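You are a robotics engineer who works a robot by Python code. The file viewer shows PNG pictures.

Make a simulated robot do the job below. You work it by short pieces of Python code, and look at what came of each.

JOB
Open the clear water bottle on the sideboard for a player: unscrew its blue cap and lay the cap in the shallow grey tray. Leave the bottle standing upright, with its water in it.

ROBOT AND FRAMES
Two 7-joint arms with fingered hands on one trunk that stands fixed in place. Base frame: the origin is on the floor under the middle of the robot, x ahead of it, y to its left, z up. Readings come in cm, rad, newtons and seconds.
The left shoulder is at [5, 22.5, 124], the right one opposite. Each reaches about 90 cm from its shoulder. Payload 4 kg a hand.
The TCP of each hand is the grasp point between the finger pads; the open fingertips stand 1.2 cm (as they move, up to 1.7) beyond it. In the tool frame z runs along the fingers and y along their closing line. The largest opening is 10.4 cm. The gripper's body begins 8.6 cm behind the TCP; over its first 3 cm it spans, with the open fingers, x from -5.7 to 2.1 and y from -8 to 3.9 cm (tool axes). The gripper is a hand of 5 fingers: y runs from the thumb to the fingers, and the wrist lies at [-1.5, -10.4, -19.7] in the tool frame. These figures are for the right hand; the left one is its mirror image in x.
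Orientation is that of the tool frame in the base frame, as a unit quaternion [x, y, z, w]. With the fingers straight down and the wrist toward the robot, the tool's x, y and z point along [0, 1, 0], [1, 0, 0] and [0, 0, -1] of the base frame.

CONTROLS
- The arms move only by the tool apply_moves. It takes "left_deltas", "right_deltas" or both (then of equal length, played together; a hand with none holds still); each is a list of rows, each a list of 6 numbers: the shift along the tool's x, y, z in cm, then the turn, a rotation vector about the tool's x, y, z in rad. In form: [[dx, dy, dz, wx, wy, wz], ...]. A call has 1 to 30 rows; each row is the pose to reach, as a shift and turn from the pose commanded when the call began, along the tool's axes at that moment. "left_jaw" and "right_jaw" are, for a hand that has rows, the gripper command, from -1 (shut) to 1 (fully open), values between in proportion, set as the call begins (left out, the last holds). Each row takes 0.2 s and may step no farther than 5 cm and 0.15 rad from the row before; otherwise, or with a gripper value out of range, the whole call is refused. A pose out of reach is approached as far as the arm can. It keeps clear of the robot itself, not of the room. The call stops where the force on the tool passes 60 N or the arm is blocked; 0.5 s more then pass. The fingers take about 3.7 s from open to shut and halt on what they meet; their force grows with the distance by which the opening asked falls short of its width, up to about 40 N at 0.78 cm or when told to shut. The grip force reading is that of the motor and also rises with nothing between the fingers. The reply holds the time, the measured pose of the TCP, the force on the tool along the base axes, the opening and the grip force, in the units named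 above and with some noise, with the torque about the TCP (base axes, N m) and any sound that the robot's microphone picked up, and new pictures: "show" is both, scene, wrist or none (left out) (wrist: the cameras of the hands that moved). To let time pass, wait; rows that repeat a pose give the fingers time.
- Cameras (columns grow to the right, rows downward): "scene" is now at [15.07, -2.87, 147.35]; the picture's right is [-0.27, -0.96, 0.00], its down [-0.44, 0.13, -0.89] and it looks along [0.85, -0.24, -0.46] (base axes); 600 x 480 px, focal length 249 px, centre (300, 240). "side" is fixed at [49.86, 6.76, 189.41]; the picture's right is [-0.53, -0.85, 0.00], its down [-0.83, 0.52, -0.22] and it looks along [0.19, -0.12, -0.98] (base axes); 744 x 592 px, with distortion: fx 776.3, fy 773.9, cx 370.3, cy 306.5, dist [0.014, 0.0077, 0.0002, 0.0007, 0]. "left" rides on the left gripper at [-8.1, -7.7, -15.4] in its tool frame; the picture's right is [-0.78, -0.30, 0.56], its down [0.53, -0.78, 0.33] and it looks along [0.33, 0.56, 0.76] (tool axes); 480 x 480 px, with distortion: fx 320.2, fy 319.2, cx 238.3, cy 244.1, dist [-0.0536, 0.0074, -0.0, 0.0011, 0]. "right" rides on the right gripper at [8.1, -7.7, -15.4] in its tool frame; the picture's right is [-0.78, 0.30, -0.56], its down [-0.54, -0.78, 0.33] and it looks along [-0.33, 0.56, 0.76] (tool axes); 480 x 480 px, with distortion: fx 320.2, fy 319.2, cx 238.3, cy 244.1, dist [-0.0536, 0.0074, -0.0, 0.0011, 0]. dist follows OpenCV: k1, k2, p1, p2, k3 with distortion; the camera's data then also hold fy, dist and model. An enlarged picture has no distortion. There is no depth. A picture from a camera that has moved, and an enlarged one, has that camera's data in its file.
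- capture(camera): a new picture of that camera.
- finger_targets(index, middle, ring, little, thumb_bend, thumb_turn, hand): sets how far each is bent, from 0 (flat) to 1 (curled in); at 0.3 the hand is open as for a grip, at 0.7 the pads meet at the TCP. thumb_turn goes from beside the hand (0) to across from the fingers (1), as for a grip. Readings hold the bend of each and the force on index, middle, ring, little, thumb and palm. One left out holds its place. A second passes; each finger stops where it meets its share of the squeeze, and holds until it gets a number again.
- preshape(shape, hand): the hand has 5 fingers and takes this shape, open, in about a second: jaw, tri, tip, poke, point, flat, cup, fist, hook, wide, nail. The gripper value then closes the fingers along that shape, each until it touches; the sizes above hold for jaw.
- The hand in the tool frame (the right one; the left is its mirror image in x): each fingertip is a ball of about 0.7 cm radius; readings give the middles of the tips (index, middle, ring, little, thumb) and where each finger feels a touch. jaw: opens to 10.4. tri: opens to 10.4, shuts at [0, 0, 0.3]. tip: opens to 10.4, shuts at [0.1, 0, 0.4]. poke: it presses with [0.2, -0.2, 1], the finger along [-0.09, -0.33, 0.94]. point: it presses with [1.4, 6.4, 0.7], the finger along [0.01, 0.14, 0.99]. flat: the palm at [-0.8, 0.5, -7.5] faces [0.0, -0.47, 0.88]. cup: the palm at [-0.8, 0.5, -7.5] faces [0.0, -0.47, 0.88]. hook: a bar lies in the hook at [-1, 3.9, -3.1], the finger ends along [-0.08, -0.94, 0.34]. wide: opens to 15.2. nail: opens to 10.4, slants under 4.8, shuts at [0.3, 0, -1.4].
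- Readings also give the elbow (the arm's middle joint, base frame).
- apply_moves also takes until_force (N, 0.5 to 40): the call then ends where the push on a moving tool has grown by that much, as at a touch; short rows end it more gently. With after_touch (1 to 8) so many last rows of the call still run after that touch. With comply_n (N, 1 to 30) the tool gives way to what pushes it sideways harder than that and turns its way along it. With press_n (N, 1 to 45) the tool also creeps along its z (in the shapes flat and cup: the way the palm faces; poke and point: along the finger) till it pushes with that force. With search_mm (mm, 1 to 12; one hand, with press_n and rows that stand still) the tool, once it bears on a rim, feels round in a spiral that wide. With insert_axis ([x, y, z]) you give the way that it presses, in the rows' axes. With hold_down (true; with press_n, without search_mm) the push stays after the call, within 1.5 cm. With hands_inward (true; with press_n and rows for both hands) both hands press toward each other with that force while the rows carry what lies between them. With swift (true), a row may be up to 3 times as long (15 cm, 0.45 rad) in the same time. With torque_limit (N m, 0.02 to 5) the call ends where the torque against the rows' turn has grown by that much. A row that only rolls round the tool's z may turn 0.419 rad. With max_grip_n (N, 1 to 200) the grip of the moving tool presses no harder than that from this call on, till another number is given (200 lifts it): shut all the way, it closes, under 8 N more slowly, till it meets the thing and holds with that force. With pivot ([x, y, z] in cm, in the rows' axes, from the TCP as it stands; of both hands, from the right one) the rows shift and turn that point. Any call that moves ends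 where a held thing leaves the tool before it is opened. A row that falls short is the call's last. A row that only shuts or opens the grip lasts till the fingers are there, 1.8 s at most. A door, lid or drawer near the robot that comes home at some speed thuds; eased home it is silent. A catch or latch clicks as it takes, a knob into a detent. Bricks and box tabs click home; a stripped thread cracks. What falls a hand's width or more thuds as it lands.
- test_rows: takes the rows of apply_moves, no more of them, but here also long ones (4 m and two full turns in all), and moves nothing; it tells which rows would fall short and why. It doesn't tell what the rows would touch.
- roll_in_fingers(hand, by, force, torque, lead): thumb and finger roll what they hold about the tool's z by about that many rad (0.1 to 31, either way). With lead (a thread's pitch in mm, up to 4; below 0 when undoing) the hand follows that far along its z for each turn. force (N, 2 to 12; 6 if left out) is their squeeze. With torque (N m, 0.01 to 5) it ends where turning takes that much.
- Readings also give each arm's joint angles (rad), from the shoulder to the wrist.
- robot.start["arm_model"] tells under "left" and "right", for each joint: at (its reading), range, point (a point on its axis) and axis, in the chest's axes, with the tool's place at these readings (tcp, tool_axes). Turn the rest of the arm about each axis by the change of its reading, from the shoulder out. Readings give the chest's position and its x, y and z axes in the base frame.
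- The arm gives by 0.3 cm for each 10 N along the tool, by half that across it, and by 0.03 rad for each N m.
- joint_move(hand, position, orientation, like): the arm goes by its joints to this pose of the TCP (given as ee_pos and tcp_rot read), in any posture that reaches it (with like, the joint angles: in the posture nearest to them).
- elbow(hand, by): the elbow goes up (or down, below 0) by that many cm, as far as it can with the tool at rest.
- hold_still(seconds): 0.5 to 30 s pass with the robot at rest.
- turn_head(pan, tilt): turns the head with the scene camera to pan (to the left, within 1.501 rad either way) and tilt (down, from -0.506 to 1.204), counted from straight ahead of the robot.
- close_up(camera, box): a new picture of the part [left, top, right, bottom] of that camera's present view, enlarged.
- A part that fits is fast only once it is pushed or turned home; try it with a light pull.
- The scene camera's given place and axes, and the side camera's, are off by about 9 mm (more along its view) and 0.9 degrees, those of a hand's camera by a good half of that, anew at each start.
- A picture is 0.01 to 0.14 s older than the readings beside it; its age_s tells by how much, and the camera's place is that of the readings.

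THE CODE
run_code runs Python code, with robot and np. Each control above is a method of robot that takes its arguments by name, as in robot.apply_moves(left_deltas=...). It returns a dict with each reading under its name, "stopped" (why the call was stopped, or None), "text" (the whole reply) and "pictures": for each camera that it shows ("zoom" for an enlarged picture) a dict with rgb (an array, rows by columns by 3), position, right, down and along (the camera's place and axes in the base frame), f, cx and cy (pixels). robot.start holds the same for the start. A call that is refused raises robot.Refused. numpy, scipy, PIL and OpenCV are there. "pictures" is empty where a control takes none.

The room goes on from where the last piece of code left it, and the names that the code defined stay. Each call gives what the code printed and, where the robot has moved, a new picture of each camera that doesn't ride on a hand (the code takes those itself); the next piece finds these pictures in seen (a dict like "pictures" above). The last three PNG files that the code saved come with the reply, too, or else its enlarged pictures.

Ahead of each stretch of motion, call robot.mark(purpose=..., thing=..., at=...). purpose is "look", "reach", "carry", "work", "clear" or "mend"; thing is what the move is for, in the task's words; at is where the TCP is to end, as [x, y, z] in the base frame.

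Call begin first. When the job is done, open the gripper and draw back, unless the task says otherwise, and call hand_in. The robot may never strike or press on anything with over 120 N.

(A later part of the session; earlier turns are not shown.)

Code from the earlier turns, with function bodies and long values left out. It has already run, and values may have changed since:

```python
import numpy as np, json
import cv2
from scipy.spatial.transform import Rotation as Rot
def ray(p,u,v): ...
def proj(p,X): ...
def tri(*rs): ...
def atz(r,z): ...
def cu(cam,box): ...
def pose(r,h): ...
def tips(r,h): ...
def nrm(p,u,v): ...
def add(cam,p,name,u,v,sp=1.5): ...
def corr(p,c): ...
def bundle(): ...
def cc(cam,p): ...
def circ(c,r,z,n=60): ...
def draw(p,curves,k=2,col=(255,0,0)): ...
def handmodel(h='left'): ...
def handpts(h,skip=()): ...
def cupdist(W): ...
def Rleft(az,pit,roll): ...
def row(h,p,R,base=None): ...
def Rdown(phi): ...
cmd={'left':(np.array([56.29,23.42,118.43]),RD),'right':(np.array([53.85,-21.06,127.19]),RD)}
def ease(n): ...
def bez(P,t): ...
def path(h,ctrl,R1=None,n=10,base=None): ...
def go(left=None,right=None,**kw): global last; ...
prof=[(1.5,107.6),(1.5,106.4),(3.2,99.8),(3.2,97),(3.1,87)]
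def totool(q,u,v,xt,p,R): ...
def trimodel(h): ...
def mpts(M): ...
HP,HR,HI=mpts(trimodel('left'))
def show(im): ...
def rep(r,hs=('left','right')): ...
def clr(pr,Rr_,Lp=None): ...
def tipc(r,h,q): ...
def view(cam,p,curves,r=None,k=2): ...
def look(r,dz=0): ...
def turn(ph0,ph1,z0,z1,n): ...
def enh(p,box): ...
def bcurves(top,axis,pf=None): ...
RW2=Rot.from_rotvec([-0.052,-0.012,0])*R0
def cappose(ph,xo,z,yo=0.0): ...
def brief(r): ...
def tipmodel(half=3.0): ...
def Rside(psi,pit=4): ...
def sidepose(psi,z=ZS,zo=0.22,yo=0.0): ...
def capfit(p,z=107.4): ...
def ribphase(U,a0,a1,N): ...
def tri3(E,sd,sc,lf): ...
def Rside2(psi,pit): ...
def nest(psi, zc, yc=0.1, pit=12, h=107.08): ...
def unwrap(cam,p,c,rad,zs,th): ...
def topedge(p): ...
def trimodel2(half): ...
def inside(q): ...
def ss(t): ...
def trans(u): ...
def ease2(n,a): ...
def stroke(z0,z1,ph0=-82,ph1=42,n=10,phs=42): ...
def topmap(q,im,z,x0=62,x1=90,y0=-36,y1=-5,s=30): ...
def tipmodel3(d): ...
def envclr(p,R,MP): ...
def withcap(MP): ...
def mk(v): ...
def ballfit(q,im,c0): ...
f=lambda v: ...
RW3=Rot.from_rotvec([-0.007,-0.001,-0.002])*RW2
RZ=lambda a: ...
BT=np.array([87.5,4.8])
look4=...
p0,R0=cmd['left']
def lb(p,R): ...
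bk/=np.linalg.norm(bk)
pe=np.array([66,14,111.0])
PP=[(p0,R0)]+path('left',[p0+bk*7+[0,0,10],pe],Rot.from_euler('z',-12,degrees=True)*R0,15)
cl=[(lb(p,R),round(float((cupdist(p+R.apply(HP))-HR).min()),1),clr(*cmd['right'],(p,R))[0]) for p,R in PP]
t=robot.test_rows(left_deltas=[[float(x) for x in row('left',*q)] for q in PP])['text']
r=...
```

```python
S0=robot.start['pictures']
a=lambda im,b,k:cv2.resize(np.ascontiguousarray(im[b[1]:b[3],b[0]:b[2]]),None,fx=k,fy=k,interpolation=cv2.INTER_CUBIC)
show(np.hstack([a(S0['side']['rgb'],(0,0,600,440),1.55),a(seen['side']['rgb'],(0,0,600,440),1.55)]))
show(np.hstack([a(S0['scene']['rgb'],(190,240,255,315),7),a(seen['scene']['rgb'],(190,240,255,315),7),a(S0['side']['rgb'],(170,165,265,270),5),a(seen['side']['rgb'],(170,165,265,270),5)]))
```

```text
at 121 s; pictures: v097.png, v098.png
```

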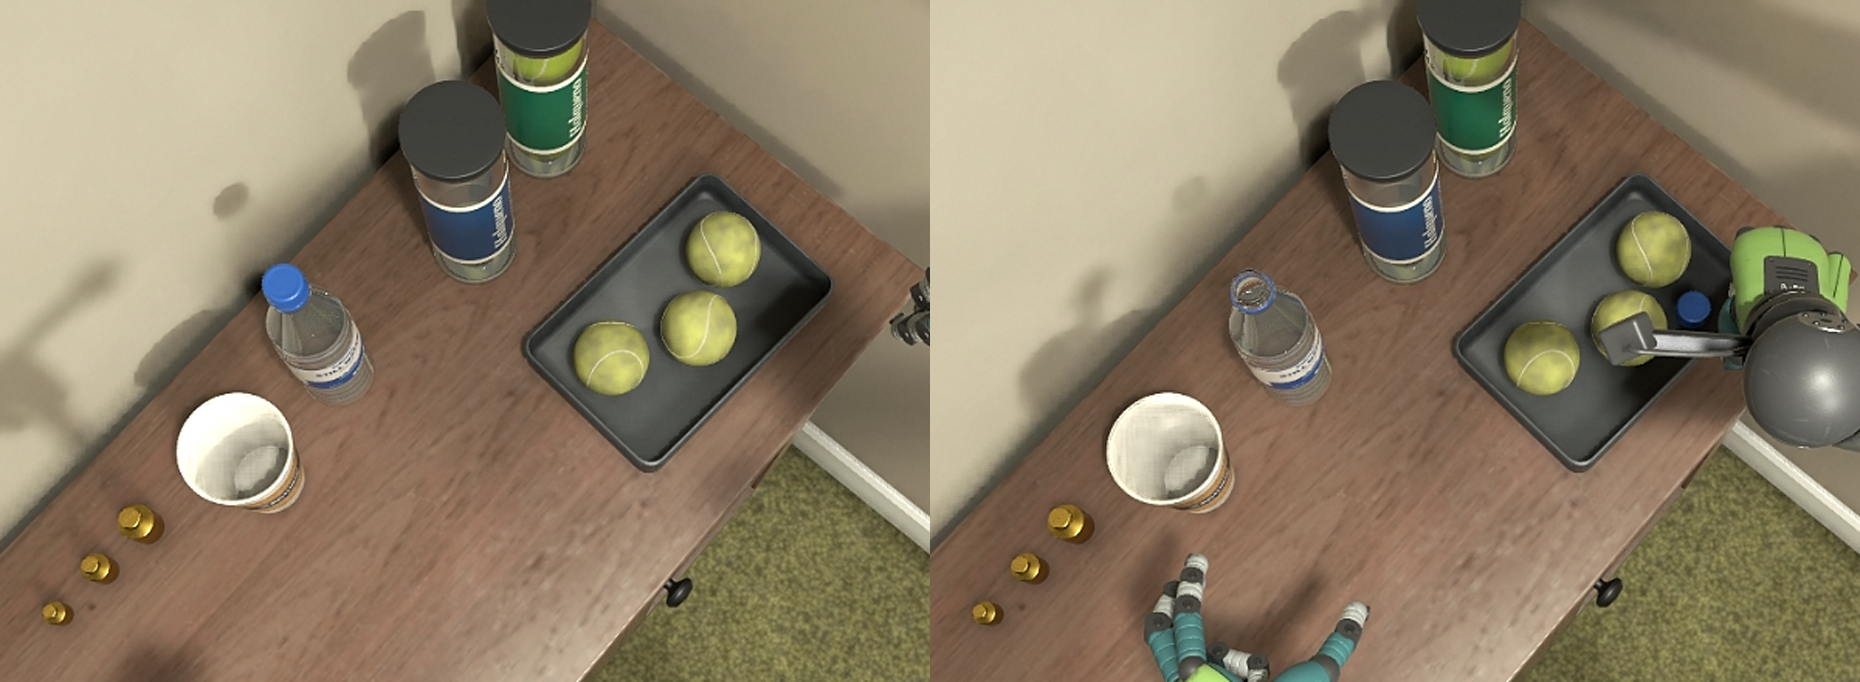

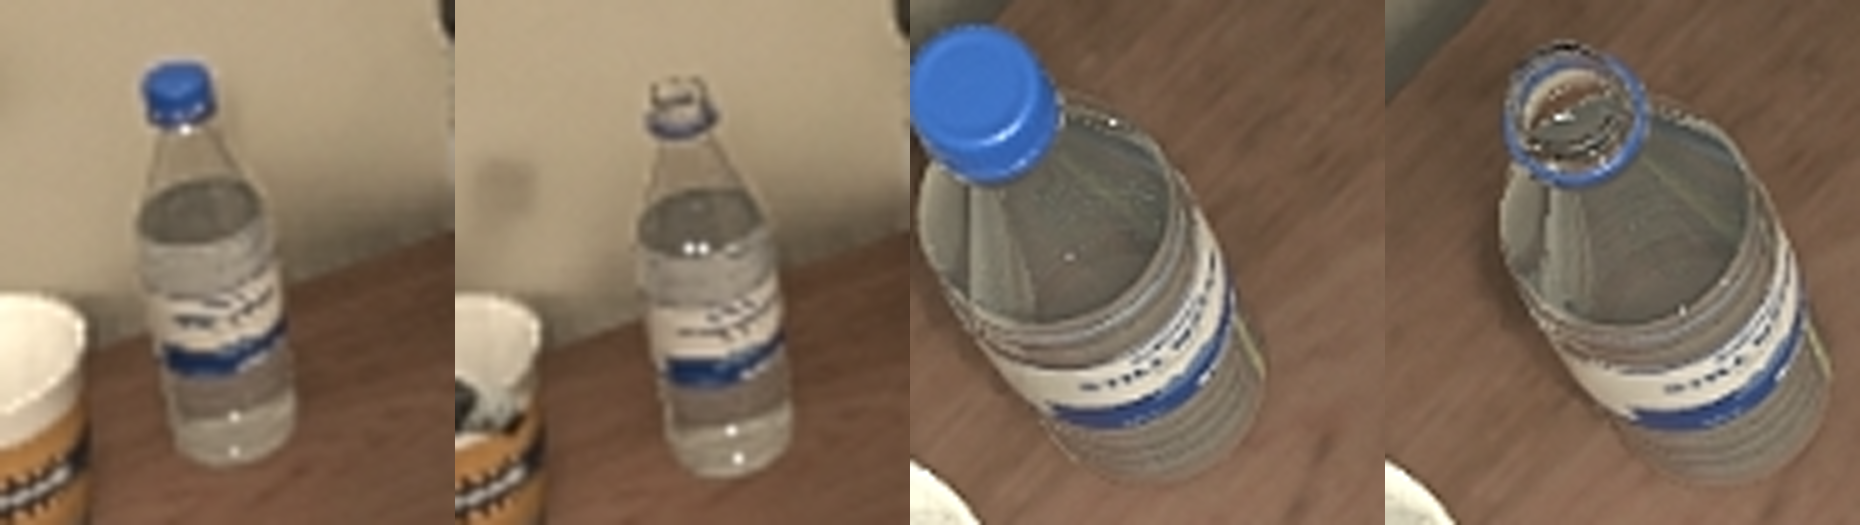

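Request:
hand_in()

```text
Handed in.
```

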